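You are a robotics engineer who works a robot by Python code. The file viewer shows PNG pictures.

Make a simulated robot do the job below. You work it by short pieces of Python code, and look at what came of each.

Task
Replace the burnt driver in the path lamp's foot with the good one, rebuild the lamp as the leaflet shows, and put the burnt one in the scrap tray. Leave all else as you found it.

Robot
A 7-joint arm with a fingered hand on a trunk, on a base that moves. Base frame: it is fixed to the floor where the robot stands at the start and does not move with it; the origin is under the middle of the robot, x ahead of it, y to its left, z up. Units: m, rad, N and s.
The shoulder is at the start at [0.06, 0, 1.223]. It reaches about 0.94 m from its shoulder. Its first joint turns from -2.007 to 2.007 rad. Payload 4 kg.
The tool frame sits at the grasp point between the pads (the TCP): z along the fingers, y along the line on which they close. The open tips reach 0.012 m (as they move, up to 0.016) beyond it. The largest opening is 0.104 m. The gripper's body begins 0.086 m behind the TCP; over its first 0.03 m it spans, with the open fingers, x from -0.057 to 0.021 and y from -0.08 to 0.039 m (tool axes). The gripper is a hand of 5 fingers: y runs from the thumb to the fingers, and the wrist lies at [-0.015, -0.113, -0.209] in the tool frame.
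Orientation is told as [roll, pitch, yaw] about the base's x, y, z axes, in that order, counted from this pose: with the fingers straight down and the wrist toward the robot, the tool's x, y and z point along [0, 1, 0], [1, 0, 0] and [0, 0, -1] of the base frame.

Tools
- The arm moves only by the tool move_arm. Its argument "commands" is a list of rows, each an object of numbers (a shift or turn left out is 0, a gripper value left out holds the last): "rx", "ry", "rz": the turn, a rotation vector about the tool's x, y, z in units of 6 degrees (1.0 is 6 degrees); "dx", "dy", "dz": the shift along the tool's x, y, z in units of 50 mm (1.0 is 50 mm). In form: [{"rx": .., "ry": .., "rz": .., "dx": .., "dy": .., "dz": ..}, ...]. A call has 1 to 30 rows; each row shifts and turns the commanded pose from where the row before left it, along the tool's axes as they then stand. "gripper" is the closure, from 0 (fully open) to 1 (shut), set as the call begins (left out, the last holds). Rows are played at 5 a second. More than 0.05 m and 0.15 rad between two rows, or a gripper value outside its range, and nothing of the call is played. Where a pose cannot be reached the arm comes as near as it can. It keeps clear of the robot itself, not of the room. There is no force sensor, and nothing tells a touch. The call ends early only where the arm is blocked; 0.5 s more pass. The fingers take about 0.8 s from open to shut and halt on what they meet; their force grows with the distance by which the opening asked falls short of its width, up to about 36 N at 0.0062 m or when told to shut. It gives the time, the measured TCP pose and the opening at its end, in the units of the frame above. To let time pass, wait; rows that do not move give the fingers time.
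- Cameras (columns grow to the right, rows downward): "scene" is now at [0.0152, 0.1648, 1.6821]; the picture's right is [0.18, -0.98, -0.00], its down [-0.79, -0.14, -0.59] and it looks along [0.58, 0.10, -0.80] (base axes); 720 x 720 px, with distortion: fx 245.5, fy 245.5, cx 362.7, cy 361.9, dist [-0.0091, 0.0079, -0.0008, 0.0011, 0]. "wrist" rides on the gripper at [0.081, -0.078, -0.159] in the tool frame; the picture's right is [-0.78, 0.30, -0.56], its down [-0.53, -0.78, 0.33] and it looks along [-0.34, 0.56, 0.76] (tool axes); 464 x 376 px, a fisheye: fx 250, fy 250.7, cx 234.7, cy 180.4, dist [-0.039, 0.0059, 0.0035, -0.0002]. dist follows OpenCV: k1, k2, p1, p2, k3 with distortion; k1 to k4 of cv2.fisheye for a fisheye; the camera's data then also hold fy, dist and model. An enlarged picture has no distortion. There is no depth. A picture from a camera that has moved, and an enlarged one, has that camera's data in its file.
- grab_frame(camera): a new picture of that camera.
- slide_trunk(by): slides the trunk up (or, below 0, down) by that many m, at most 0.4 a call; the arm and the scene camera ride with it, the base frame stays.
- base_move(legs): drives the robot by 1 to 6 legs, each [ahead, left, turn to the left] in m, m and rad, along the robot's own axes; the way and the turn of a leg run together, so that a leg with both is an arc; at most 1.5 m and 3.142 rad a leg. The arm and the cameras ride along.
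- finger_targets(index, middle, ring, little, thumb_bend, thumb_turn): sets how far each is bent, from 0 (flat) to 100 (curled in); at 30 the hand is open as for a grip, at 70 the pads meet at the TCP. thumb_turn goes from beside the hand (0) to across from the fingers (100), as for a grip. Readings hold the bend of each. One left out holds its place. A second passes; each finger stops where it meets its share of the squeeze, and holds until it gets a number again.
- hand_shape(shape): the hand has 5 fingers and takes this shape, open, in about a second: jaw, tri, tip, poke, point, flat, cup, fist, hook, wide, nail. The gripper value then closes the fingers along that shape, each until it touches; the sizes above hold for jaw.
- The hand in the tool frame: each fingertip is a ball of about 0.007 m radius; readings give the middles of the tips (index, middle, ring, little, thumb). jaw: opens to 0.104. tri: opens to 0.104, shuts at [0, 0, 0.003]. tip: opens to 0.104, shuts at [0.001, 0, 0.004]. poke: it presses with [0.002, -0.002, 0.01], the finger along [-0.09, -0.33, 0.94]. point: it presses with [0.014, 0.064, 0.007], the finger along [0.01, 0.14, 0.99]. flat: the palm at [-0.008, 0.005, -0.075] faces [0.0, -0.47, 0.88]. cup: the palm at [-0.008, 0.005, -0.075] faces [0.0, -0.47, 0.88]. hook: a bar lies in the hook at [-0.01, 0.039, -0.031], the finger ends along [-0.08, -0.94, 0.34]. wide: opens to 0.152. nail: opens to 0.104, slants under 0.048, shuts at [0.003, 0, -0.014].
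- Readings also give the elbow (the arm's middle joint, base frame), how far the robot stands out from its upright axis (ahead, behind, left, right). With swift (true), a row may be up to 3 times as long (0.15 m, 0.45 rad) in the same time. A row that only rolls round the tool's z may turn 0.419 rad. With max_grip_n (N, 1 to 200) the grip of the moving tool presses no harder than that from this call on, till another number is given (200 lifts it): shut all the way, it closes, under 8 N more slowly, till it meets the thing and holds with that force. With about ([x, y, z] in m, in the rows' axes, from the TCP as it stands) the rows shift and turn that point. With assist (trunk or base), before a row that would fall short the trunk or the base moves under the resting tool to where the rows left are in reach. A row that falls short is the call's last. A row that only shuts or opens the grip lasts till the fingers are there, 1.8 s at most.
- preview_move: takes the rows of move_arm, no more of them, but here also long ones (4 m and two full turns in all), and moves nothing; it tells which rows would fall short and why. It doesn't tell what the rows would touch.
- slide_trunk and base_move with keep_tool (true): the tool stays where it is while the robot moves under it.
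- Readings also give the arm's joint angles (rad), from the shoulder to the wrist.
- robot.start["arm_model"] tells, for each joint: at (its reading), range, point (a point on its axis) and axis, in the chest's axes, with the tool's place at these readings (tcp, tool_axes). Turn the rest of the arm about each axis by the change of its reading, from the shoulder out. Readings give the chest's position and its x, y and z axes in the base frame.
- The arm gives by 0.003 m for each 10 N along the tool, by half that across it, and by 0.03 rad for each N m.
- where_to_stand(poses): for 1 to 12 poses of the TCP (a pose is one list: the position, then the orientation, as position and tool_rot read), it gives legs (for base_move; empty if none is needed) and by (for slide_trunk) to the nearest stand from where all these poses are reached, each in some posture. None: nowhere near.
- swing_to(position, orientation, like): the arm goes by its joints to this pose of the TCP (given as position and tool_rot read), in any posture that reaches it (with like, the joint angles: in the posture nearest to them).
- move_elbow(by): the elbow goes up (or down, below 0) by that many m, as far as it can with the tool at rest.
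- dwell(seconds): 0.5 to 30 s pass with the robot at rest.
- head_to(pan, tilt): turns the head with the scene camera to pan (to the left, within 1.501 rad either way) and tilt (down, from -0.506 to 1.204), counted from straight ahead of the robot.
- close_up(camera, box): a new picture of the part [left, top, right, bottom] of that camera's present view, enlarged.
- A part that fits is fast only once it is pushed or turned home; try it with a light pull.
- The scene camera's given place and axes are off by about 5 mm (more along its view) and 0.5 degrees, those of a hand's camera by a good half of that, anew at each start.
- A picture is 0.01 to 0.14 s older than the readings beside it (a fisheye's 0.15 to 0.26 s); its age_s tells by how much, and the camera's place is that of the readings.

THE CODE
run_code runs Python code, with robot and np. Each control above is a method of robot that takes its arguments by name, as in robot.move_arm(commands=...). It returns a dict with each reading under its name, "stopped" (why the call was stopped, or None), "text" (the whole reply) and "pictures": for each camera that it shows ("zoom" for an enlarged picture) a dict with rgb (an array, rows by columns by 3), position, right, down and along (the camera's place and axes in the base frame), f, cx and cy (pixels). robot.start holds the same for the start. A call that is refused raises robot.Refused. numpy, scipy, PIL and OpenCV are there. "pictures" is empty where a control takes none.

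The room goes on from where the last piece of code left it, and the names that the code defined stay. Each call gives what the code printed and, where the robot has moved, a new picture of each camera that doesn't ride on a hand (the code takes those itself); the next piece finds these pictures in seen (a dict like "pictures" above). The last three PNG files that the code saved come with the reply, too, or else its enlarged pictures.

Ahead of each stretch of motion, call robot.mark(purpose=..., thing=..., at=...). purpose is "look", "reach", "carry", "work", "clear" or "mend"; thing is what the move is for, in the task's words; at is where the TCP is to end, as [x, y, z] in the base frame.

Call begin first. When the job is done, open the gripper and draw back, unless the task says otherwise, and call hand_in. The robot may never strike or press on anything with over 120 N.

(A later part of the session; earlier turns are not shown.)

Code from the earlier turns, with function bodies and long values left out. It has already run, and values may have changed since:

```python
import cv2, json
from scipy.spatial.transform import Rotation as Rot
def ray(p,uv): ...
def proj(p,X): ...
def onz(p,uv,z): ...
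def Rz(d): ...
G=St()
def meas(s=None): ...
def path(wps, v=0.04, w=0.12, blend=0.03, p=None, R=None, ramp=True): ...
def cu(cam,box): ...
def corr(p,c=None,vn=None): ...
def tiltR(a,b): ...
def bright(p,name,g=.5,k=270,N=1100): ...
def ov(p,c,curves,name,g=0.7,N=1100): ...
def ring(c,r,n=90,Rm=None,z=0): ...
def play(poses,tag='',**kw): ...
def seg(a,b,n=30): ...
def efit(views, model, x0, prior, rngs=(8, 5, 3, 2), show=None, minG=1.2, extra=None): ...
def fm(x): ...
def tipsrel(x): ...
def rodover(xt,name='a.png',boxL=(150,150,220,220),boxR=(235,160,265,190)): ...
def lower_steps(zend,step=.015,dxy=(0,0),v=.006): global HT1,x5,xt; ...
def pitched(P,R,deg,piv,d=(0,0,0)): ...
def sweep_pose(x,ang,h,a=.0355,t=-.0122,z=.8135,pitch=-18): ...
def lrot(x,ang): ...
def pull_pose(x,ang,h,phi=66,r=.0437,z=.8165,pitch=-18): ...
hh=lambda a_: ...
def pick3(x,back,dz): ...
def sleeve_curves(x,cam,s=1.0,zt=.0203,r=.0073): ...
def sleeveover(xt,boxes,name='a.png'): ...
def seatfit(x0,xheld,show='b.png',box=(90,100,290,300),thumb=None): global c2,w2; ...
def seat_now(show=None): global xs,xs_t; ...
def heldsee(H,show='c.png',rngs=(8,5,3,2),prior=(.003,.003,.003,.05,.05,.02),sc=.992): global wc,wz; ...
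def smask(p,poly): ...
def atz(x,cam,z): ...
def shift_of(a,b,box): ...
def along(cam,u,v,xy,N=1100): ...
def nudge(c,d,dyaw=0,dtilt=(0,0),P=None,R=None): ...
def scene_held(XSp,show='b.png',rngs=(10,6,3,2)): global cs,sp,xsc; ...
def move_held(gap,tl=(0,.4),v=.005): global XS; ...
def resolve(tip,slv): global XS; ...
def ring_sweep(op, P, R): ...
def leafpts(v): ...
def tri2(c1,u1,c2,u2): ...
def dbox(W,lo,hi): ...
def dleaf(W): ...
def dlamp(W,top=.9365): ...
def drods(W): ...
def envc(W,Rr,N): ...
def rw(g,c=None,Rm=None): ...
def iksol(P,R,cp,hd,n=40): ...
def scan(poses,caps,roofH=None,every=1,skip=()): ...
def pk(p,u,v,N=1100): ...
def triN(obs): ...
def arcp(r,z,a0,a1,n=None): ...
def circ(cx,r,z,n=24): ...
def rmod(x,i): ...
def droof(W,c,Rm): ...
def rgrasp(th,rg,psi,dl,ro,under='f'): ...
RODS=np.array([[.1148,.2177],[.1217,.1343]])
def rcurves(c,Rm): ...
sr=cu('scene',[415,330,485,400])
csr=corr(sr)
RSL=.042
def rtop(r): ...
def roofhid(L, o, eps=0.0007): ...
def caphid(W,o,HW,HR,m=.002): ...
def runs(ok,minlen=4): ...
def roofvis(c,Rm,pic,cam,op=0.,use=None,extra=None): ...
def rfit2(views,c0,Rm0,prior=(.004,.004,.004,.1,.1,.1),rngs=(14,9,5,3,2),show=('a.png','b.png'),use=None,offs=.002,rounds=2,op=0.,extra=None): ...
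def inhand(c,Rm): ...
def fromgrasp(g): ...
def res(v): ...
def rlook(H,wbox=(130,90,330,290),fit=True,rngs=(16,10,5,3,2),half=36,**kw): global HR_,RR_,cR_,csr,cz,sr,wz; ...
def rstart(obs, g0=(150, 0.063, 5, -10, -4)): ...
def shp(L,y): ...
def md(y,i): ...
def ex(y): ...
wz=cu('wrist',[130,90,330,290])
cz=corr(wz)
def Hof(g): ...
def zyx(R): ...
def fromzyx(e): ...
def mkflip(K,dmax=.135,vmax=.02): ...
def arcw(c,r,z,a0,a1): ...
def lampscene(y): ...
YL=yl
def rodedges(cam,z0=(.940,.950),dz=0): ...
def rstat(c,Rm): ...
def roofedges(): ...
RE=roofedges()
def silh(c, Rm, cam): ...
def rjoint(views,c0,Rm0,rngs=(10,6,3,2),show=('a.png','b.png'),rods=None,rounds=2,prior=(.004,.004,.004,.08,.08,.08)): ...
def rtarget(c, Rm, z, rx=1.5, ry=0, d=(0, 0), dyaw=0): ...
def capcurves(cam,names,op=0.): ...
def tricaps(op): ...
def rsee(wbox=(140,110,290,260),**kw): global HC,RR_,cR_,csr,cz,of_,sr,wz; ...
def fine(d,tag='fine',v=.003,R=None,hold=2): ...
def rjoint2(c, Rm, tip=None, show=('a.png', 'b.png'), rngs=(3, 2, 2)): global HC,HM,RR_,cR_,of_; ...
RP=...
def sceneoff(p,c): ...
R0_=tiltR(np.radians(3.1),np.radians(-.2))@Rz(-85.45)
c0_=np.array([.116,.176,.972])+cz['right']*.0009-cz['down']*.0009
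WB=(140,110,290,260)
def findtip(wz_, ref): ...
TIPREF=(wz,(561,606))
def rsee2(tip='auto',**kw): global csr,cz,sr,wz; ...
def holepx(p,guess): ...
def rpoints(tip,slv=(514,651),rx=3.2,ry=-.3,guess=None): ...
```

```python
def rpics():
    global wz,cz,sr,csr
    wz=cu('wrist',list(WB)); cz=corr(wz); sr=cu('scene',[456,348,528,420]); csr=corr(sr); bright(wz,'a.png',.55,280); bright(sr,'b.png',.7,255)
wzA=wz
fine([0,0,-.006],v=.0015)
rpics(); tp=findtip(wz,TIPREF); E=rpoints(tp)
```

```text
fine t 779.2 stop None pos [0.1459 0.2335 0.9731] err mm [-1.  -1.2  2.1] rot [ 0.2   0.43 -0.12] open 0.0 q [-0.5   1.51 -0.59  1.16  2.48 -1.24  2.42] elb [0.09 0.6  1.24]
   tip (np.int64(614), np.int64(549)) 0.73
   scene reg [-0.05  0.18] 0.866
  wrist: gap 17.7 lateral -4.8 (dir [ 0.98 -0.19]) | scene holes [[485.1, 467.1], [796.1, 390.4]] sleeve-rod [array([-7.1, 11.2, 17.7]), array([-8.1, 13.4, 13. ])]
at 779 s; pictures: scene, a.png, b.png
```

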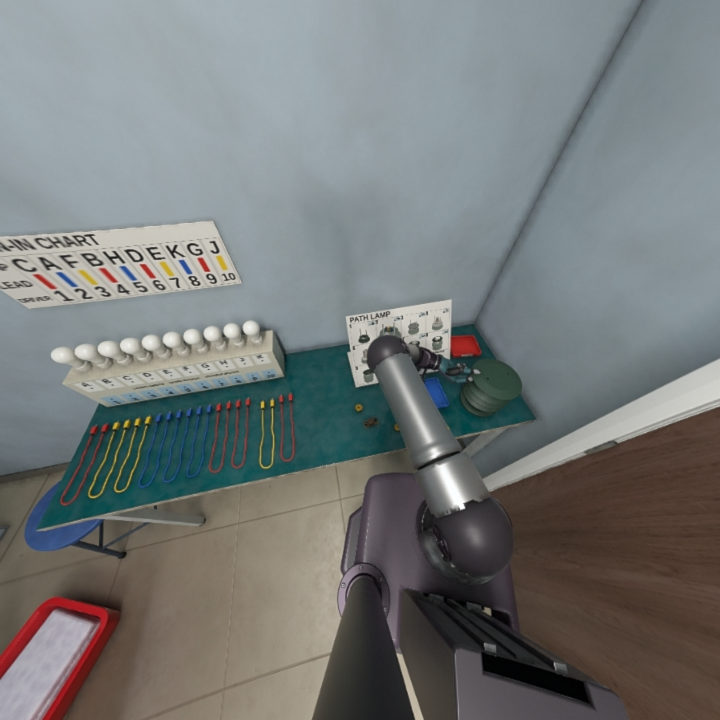

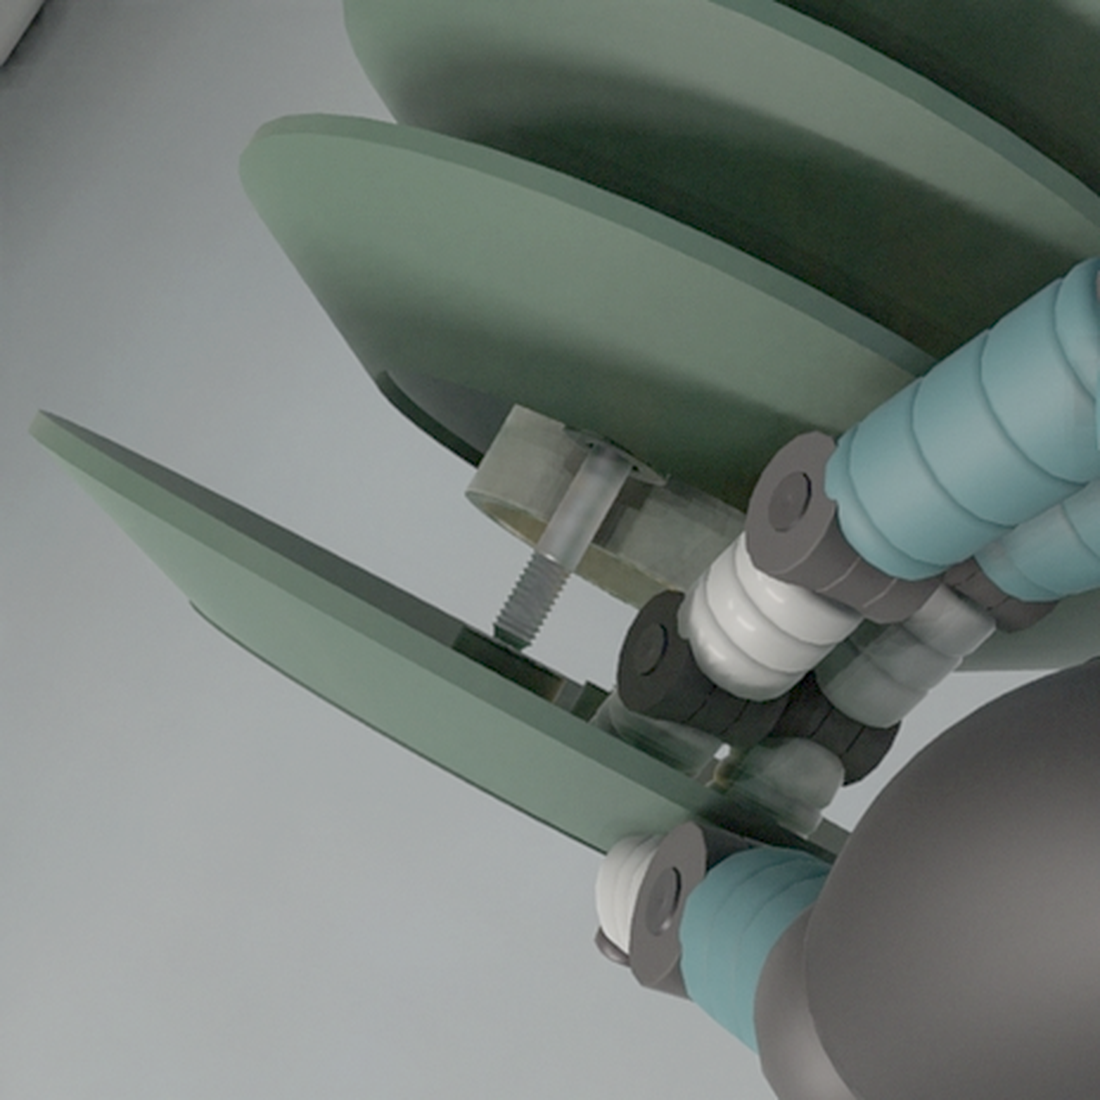

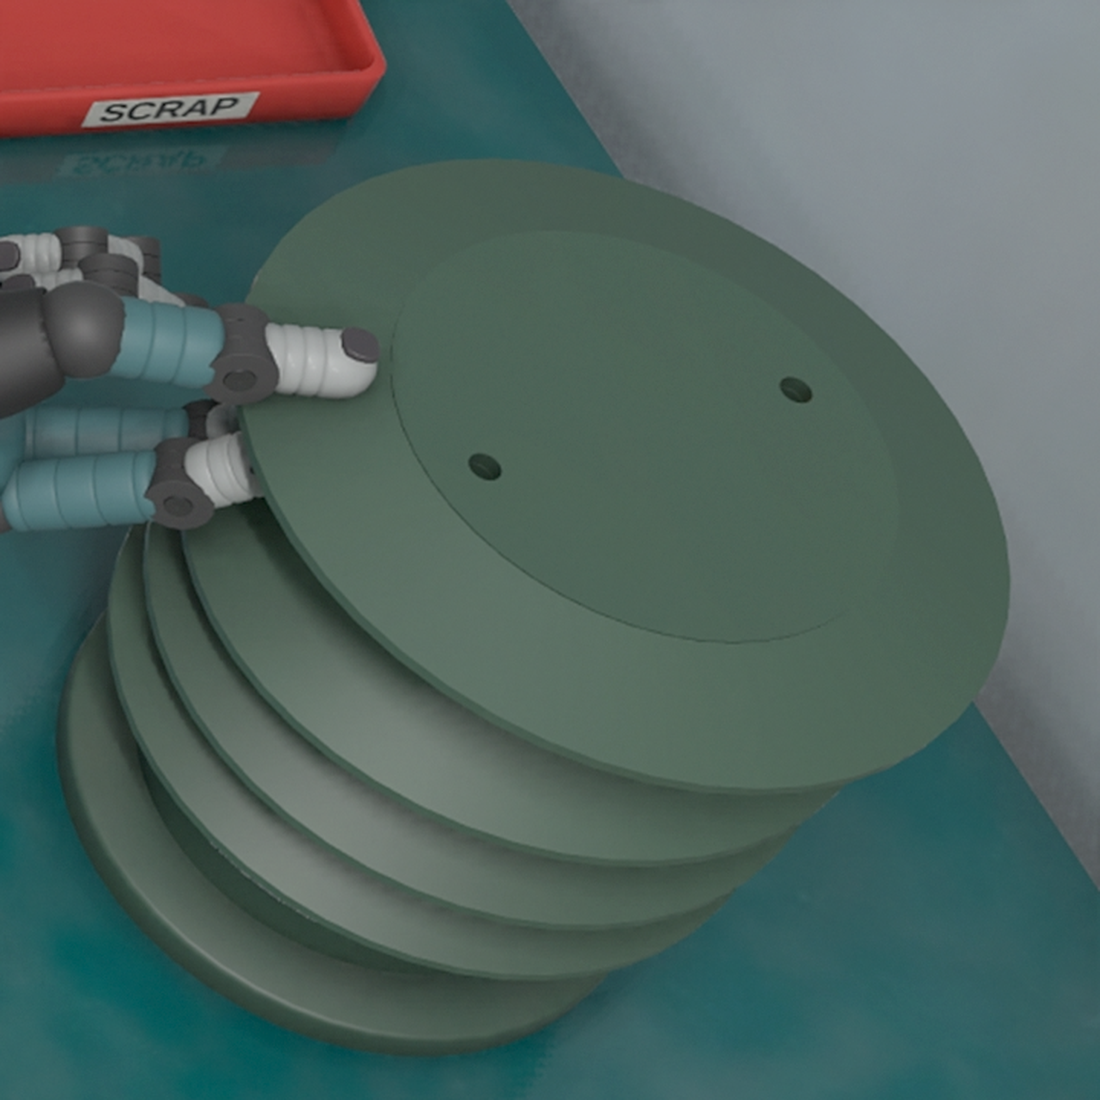

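```python
def lov(p,c,name,dx=np.zeros(3)):
    ov(p,c,[ring(np.r_[YL[:2],.9163]+dx,.0798,150),ring(np.r_[YL[:2],.9193]+dx,.0798,150),ring(np.r_[YL[:2],.9362]+dx,.0483,90),ring(np.r_[YL[2:4],.888]+dx,.0798,150),seg(np.r_[RODS[0],.9366]+dx,np.r_[RODS[0],.9645]+dx,8)],name,g=.55)
lov(wzA,corr(wzA),'a.png'); lov(wz,cz,'b.png')
s2=cu('scene',[452,360,482,390]); c2=corr(s2); lov(s2,c2,'c.png')
print(G.s['fingertips'],G.s['bend'])
```

```text
[[0.0084, 0.0029, 0.0024], [-0.0092, 0.0041, 0.0028], [-0.0247, -0.0052, -0.0651], [-0.0369, -0.0059, -0.0703], [-0.0006, -0.0078, 0.0016]] [71.0, 71.0, 100.0, 100.0, 69.0, 100.0]
at 779 s; pictures: a.png, b.png, c.png
```

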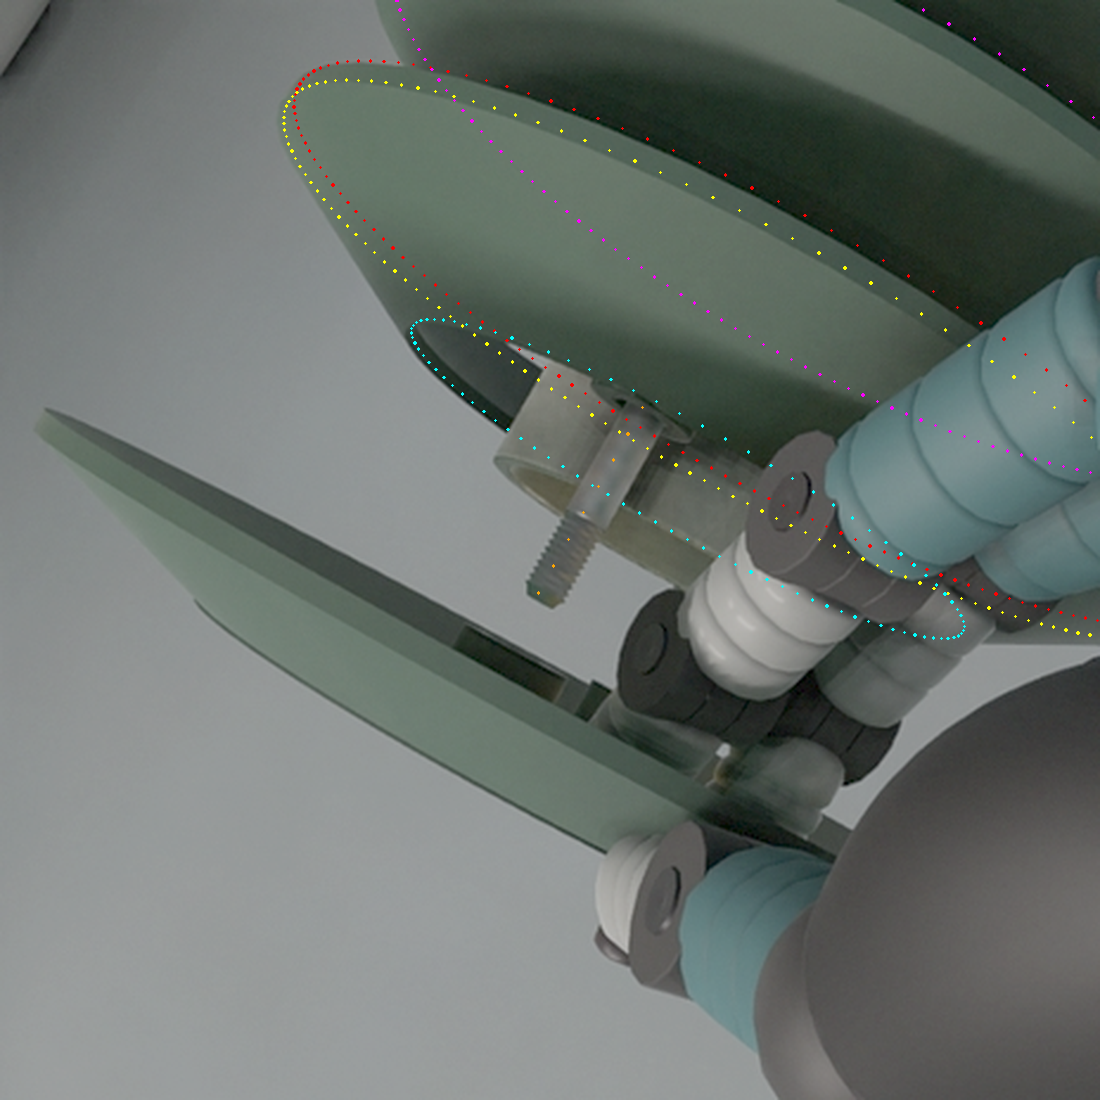

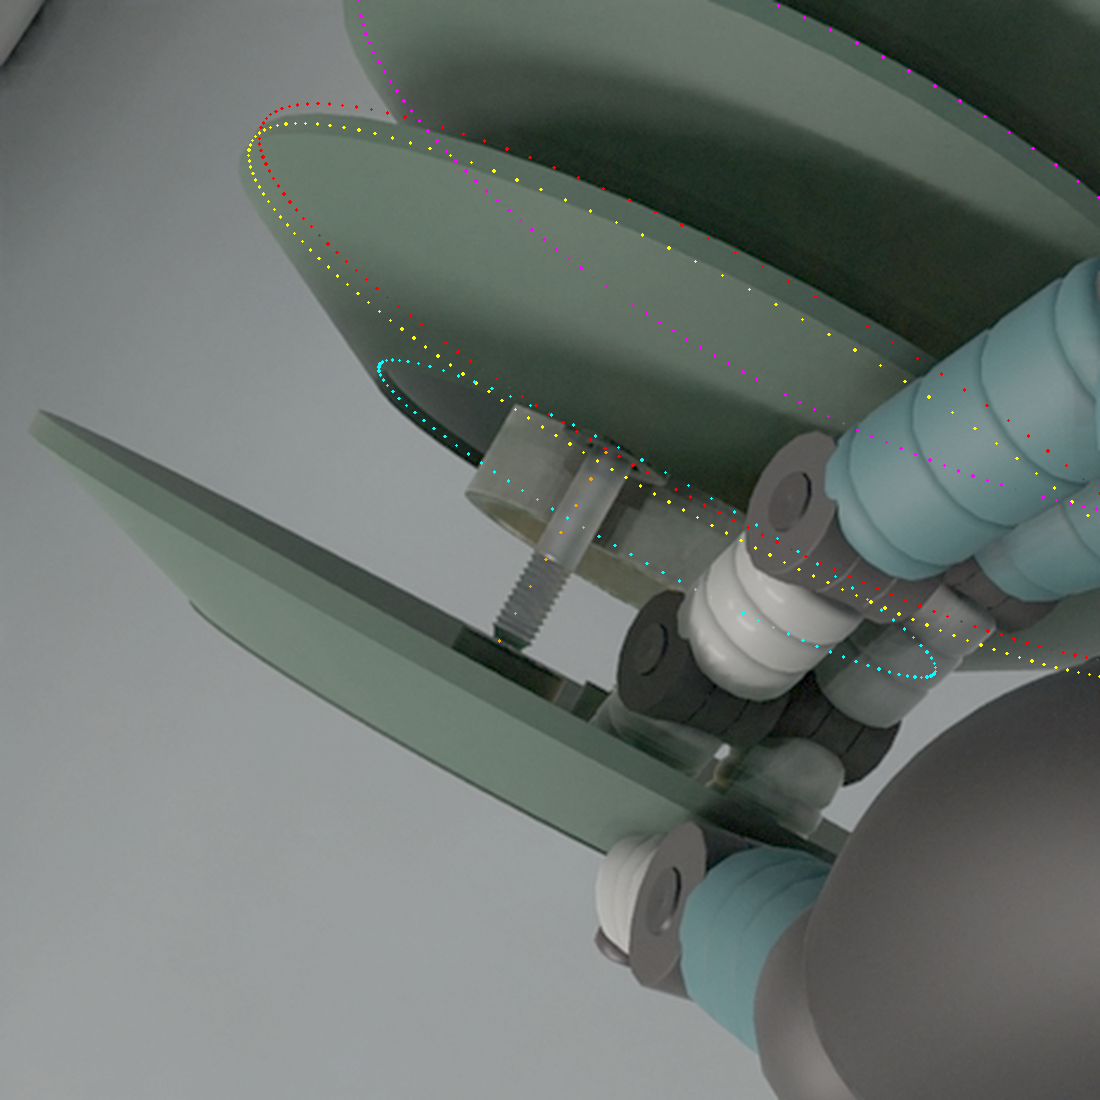

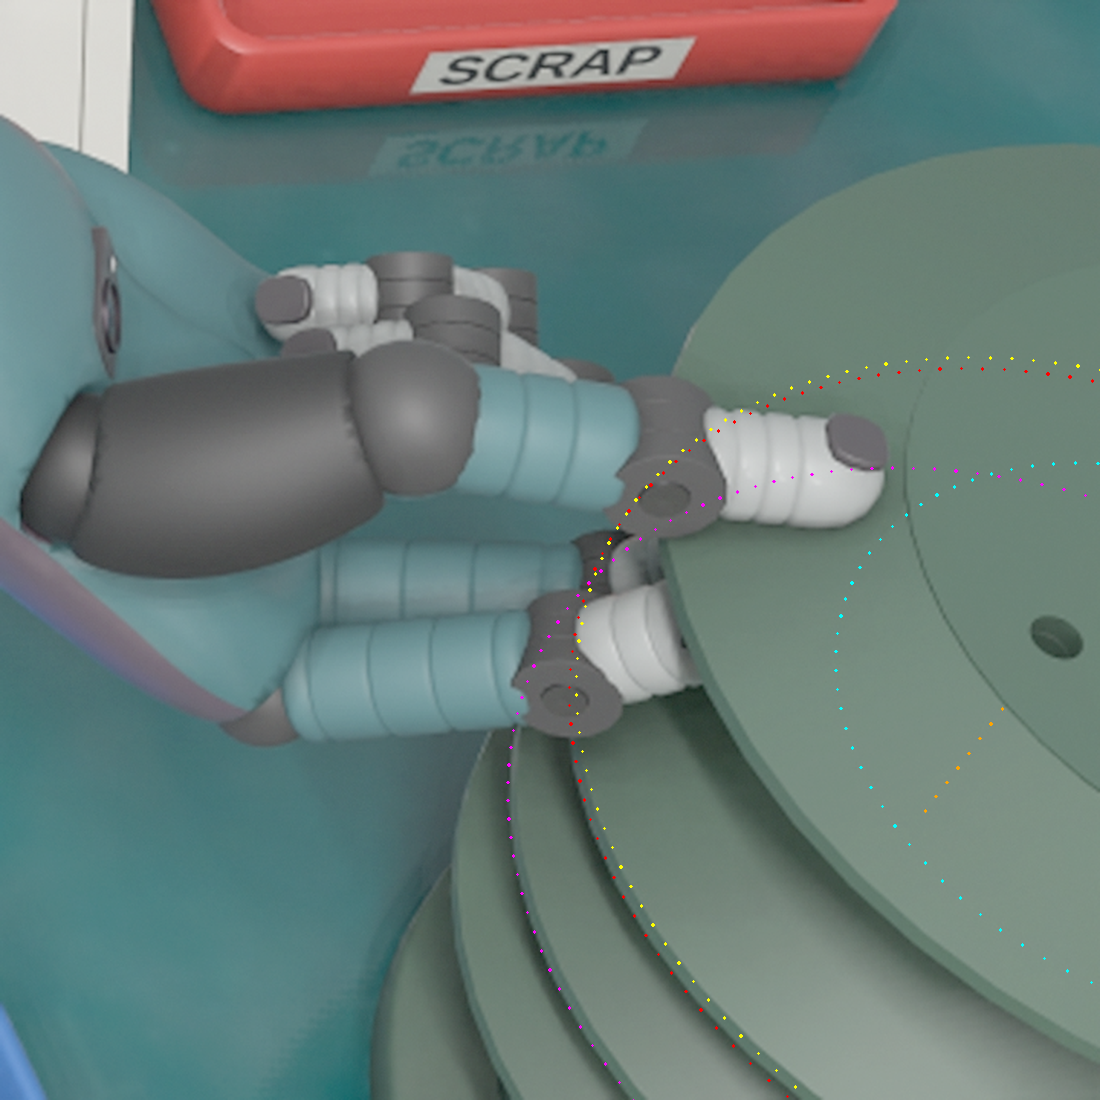

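```python
E=rpoints((509,646),slv=(510,653),guess=[(485,467),(796,390)])
xh=G.R[:,0].copy(); xh[2]=0; xh/=np.linalg.norm(xh); zh=np.cross([0,0,1],xh); zh*=np.sign(zh@G.R[:,2]); print(xh,zh)
def tipdown(deg,piv,d,P=None,R=None):
    P=G.p if P is None else P; R=G.R if R is None else R
    Q=Rot.from_rotvec(np.cross([0,0,1],zh)*np.radians(deg)).as_matrix(); return piv+Q@(P-piv)+d,Q@R
piv=np.r_[RODS[0],.9645]-(meas()[0]-G.p)
P1,R1=tipdown(3,piv,[0,.0003,-.0037]); print(P1-G.p,zyx(G.R),zyx(R1))
ps=path([(P1,R1)],v=.002,w=.011,ramp=False); s=play(ps+[ps[-1]]*2,'thread')
rpics(); lov(wz,cz,'a.png'); lov(sr,csr,'b.png')
```

```text
scene reg [-0.05  0.18] 0.866
  wrist: gap 0.7 lateral 0.5 (dir [ 0.98 -0.19]) | scene holes [[485.1, 467.1], [796.1, 390.4]] sleeve-rod [array([ 1.3, -1. ,  0.7]), array([ 0.3, -0.8, -4. ])]
[-0.89   0.456  0.   ] [-0.456 -0.89   0.   ]
[-0.0002 -0.0001 -0.0022] [-118.4902  -25.4988 -176.8485] [-118.4589  -22.4997 -176.9254]
thread t 780.8 stop None pos [0.1471 0.2345 0.9713] err mm [ 0.5 -0.1  2.5] rot [-0.06  0.43 -0.02] open 0.0 q [-0.49  1.48 -0.58  1.18  2.48 -1.21  2.42] elb [0.09 0.6  1.25]
at 781 s; pictures: scene, a.png, b.png
```

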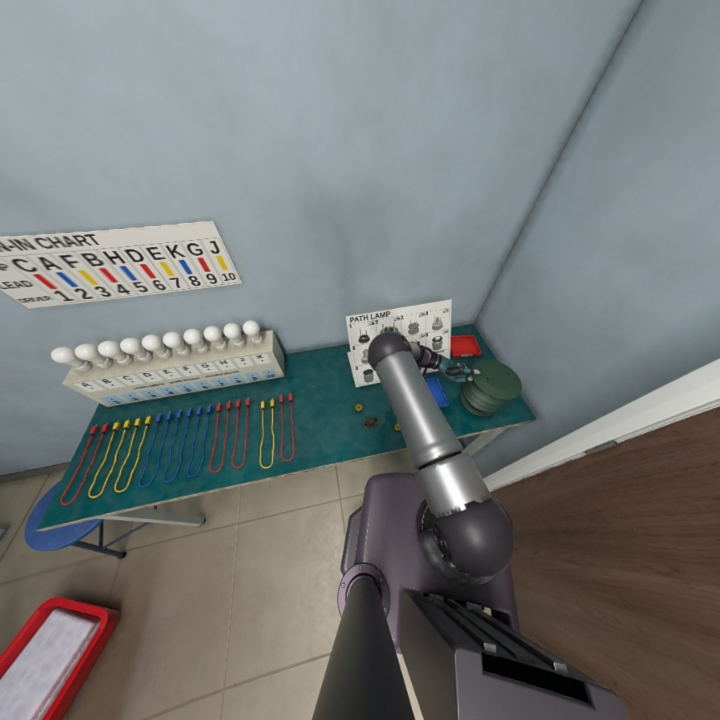

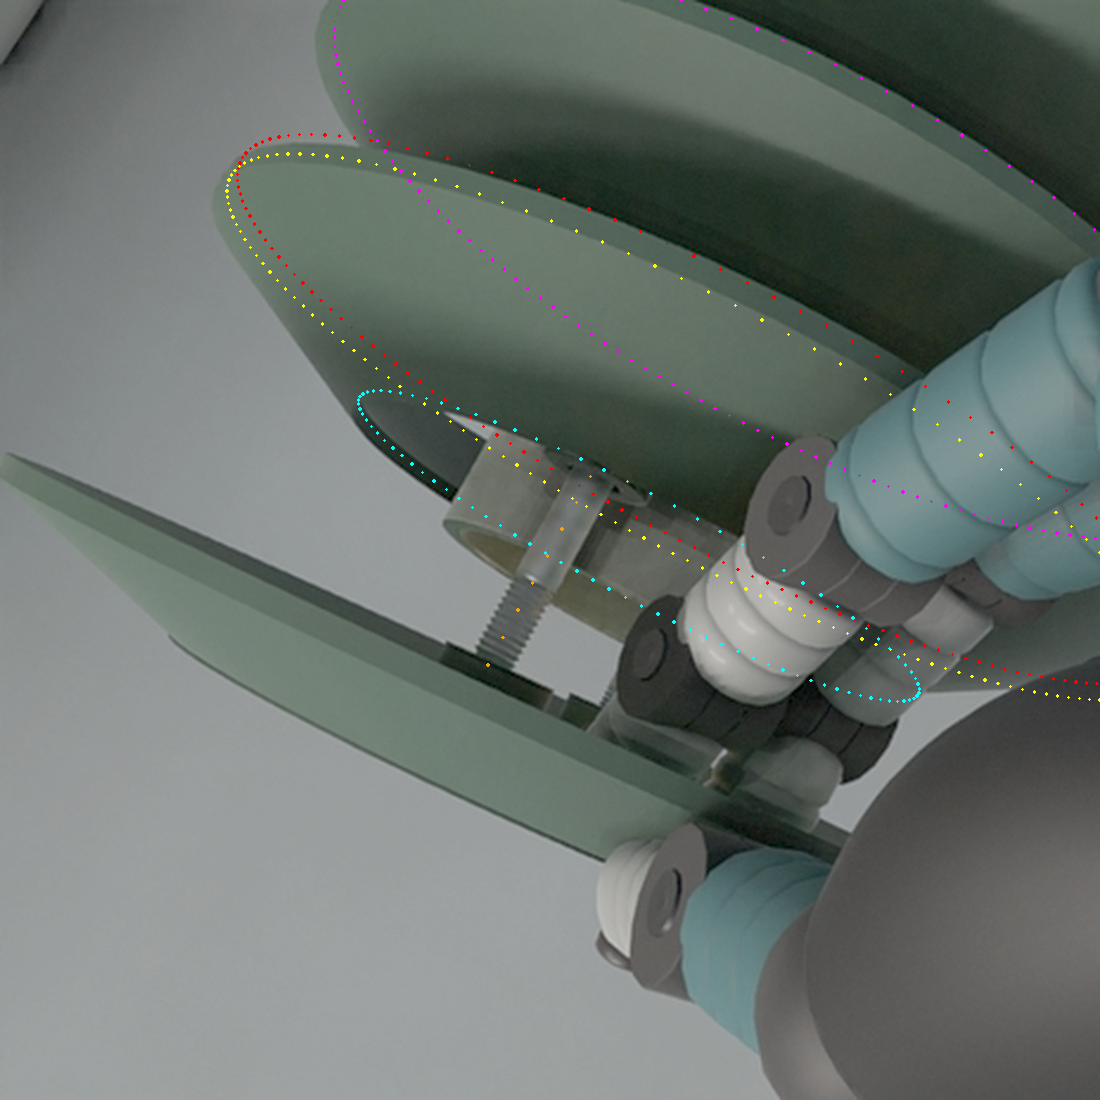

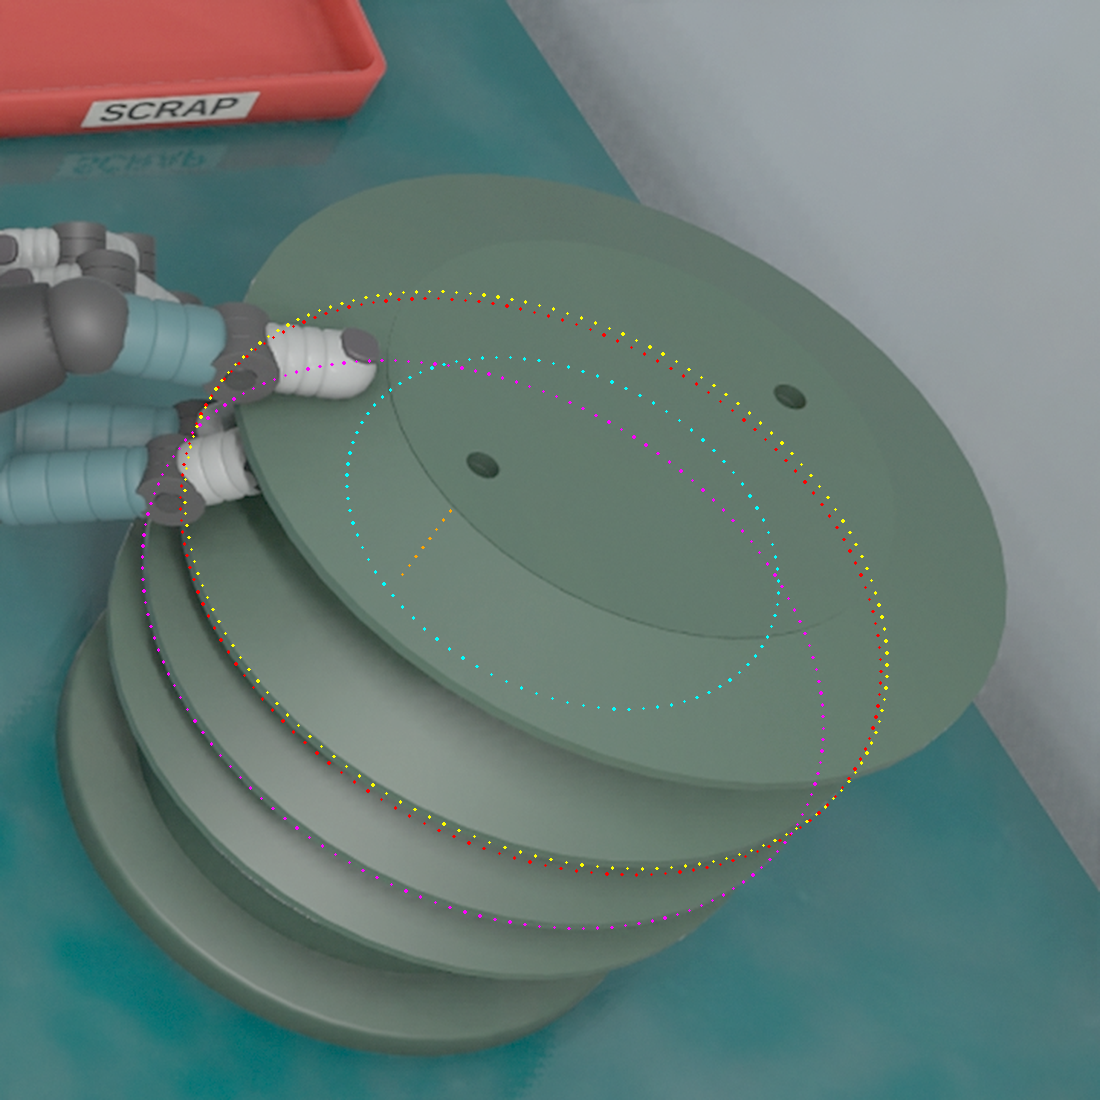

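```python
wz=cu('wrist',[130,110,280,260]); cz=corr(wz)
RP_all=RP.copy(); RP=RP_all[np.abs(RP_all[:,2]-.917)>.008]
so=sceneoff(sr,csr); sh=csr['right']*so[0]+csr['down']*so[1]
hp=holepx(sr,[(483,465),(790,397)]); print(hp)
# scene-only fit with the near sleeve's tip height fixed
def scenefit(c0,Rm0,znear,show='b.png',rngs=(14,9,5,3,2)):
    c,Rm=c0,Rm0
    for k in range(2):
        V=roofvis(c,Rm,sr,csr,use=('lo','up','top','th'))
        def pose(y): return c+y[:3],Rot.from_rotvec(y[3:6]).as_matrix()@Rm
        def md(y,i): cc,Q=pose(y); return [L@Q.T+cc+sh for L in V]
        def ex(y):
            cc,Q=pose(y); r=[(proj(csr,cc+sh+Q@[sg*RSL,0,.0137])-pk(sr,*h)) for sg,h in zip((-1,1),hp)]
            return np.r_[np.tile(np.ravel(r),6),np.repeat(((cc+Q@[-RSL,0,-.002])[2]-znear)*2e3,20)]
        y,stt=efit([(sr,csr)],md,np.zeros(6),[.01]*3+[.2]*3,rngs=rngs if k==0 else (3,2,2),show=[show],extra=ex); c,Rm=pose(y)
    rstat(c,Rm); print(stt); return c,Rm
R0_=tiltR(np.radians(4.5),np.radians(2.5))@Rz(-85.5); c0_=np.r_[RODS[0],.9645]-R0_@[-RSL,0,-.002]
cR_,RR_=scenefit(c0_,R0_,.9645)
ov(wz,cz,[L@RR_.T+cR_ for L in (RE['lo'],RE['up'],RE['top'],RE['tipa'],RE['tipb'])]+[np.vstack(rodedges(cz))],'a.png',g=.55)
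w3=cu('wrist',[190,180,240,230]); bright(w3,'c.png',.45,330)
```

```text
scene reg [0.01 0.3 ] 0.964
[(np.float64(482.997520661157), np.float64(465.42727272727274)), (np.float64(790.1797853309481), np.float64(397.13327370304114))]
  roof [0.1189 0.1753 0.963 ] tilt rx,ry [4.7 2.3] yaw -86.32 (rods -85.27) sleeve-rod mm [array([ 1.3, -0.5,  0.1]), array([-0.2, -0.6, -7. ])]
(244, 0.25)
at 781 s; pictures: b.png, a.png, c.png
```

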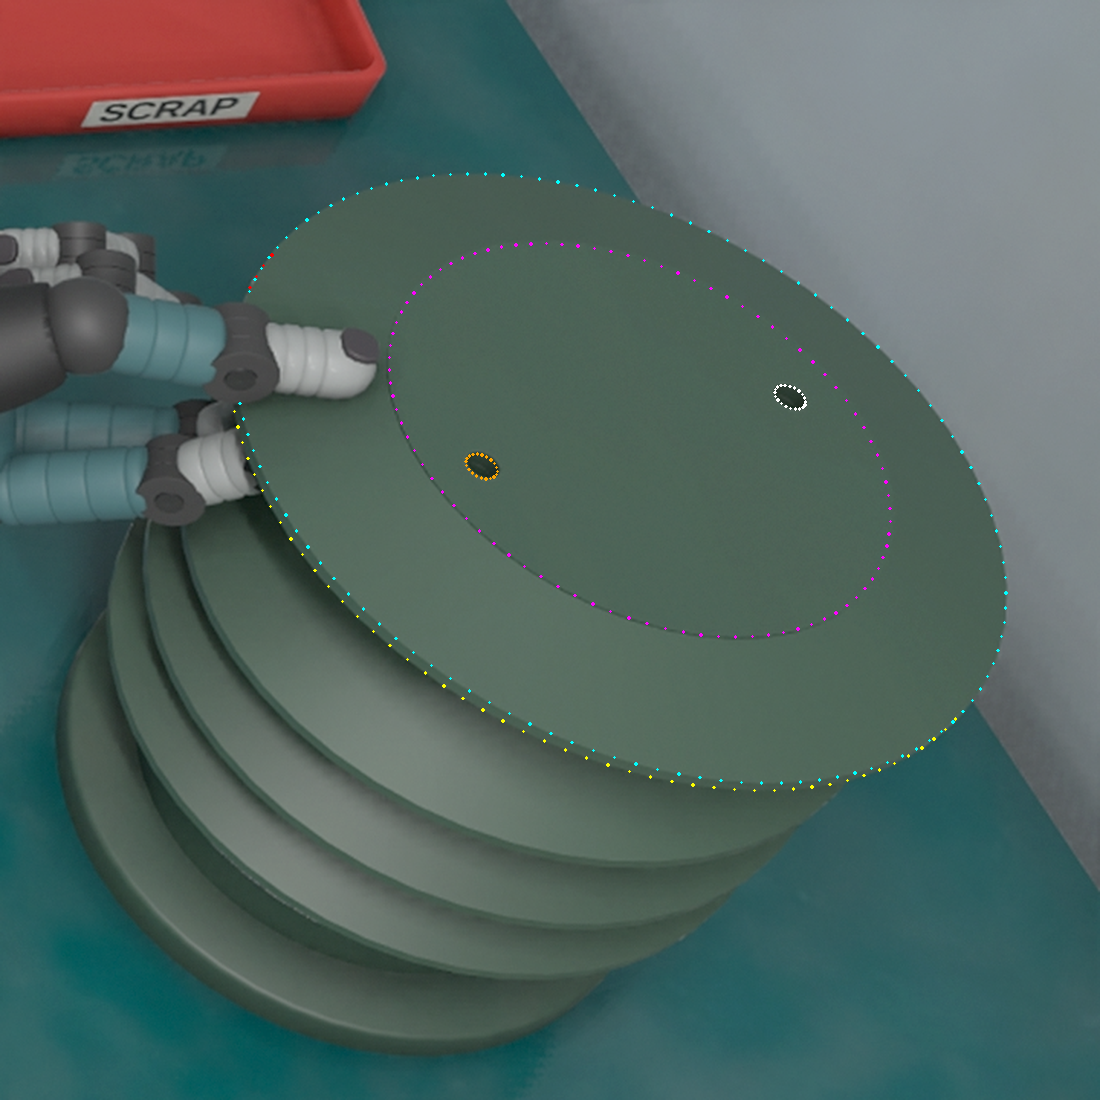

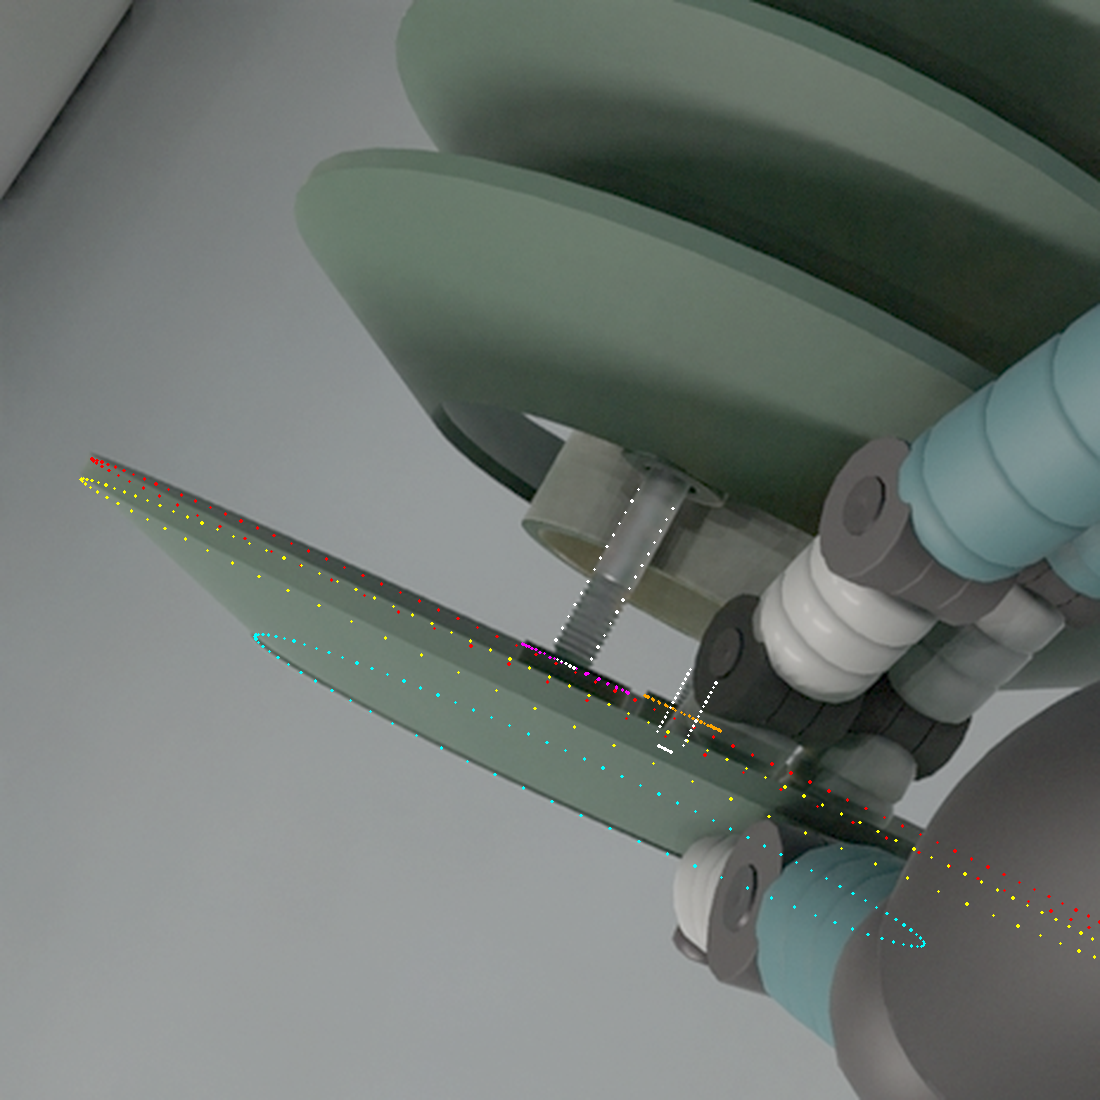

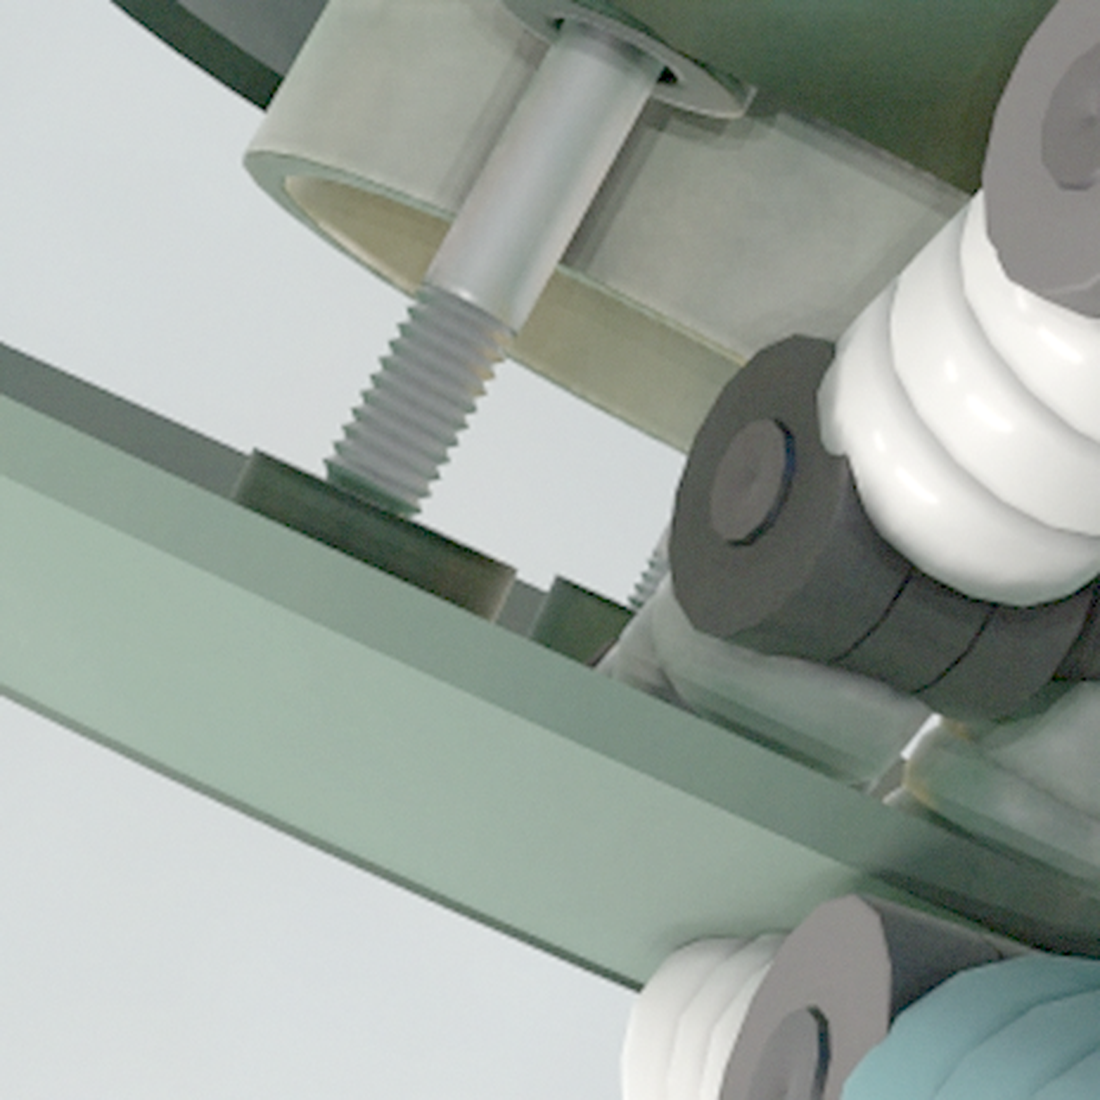

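```python
fine([-.002,.0008,0],v=.001)
wz=cu('wrist',[130,110,280,260]); cz=corr(wz); bright(wz,'a.png',.55,280)
w3=cu('wrist',[190,180,240,230]); bright(w3,'c.png',.45,330)
sr=cu('scene',[456,348,528,420]); csr=corr(sr); bright(sr,'b.png',.7,255); print(holepx(sr,hp),sceneoff(sr,csr))
```

```text
fine t 782.1 stop None pos [0.1444 0.235  0.9691] err mm [-0.3 -0.4  0.3] rot [-0.09  0.35  0.12] open 0.0 q [-0.5   1.48 -0.58  1.19  2.48 -1.2   2.42] elb [0.09 0.6  1.26]
   scene reg [0.03 0.36] 0.962
[(np.float64(483.7396006655574), np.float64(478.7013311148087)), (np.float64(782.7414414414415), np.float64(408.9972972972973))] [0.     0.0004]
at 782 s; pictures: scene, a.png, c.png, b.png
```

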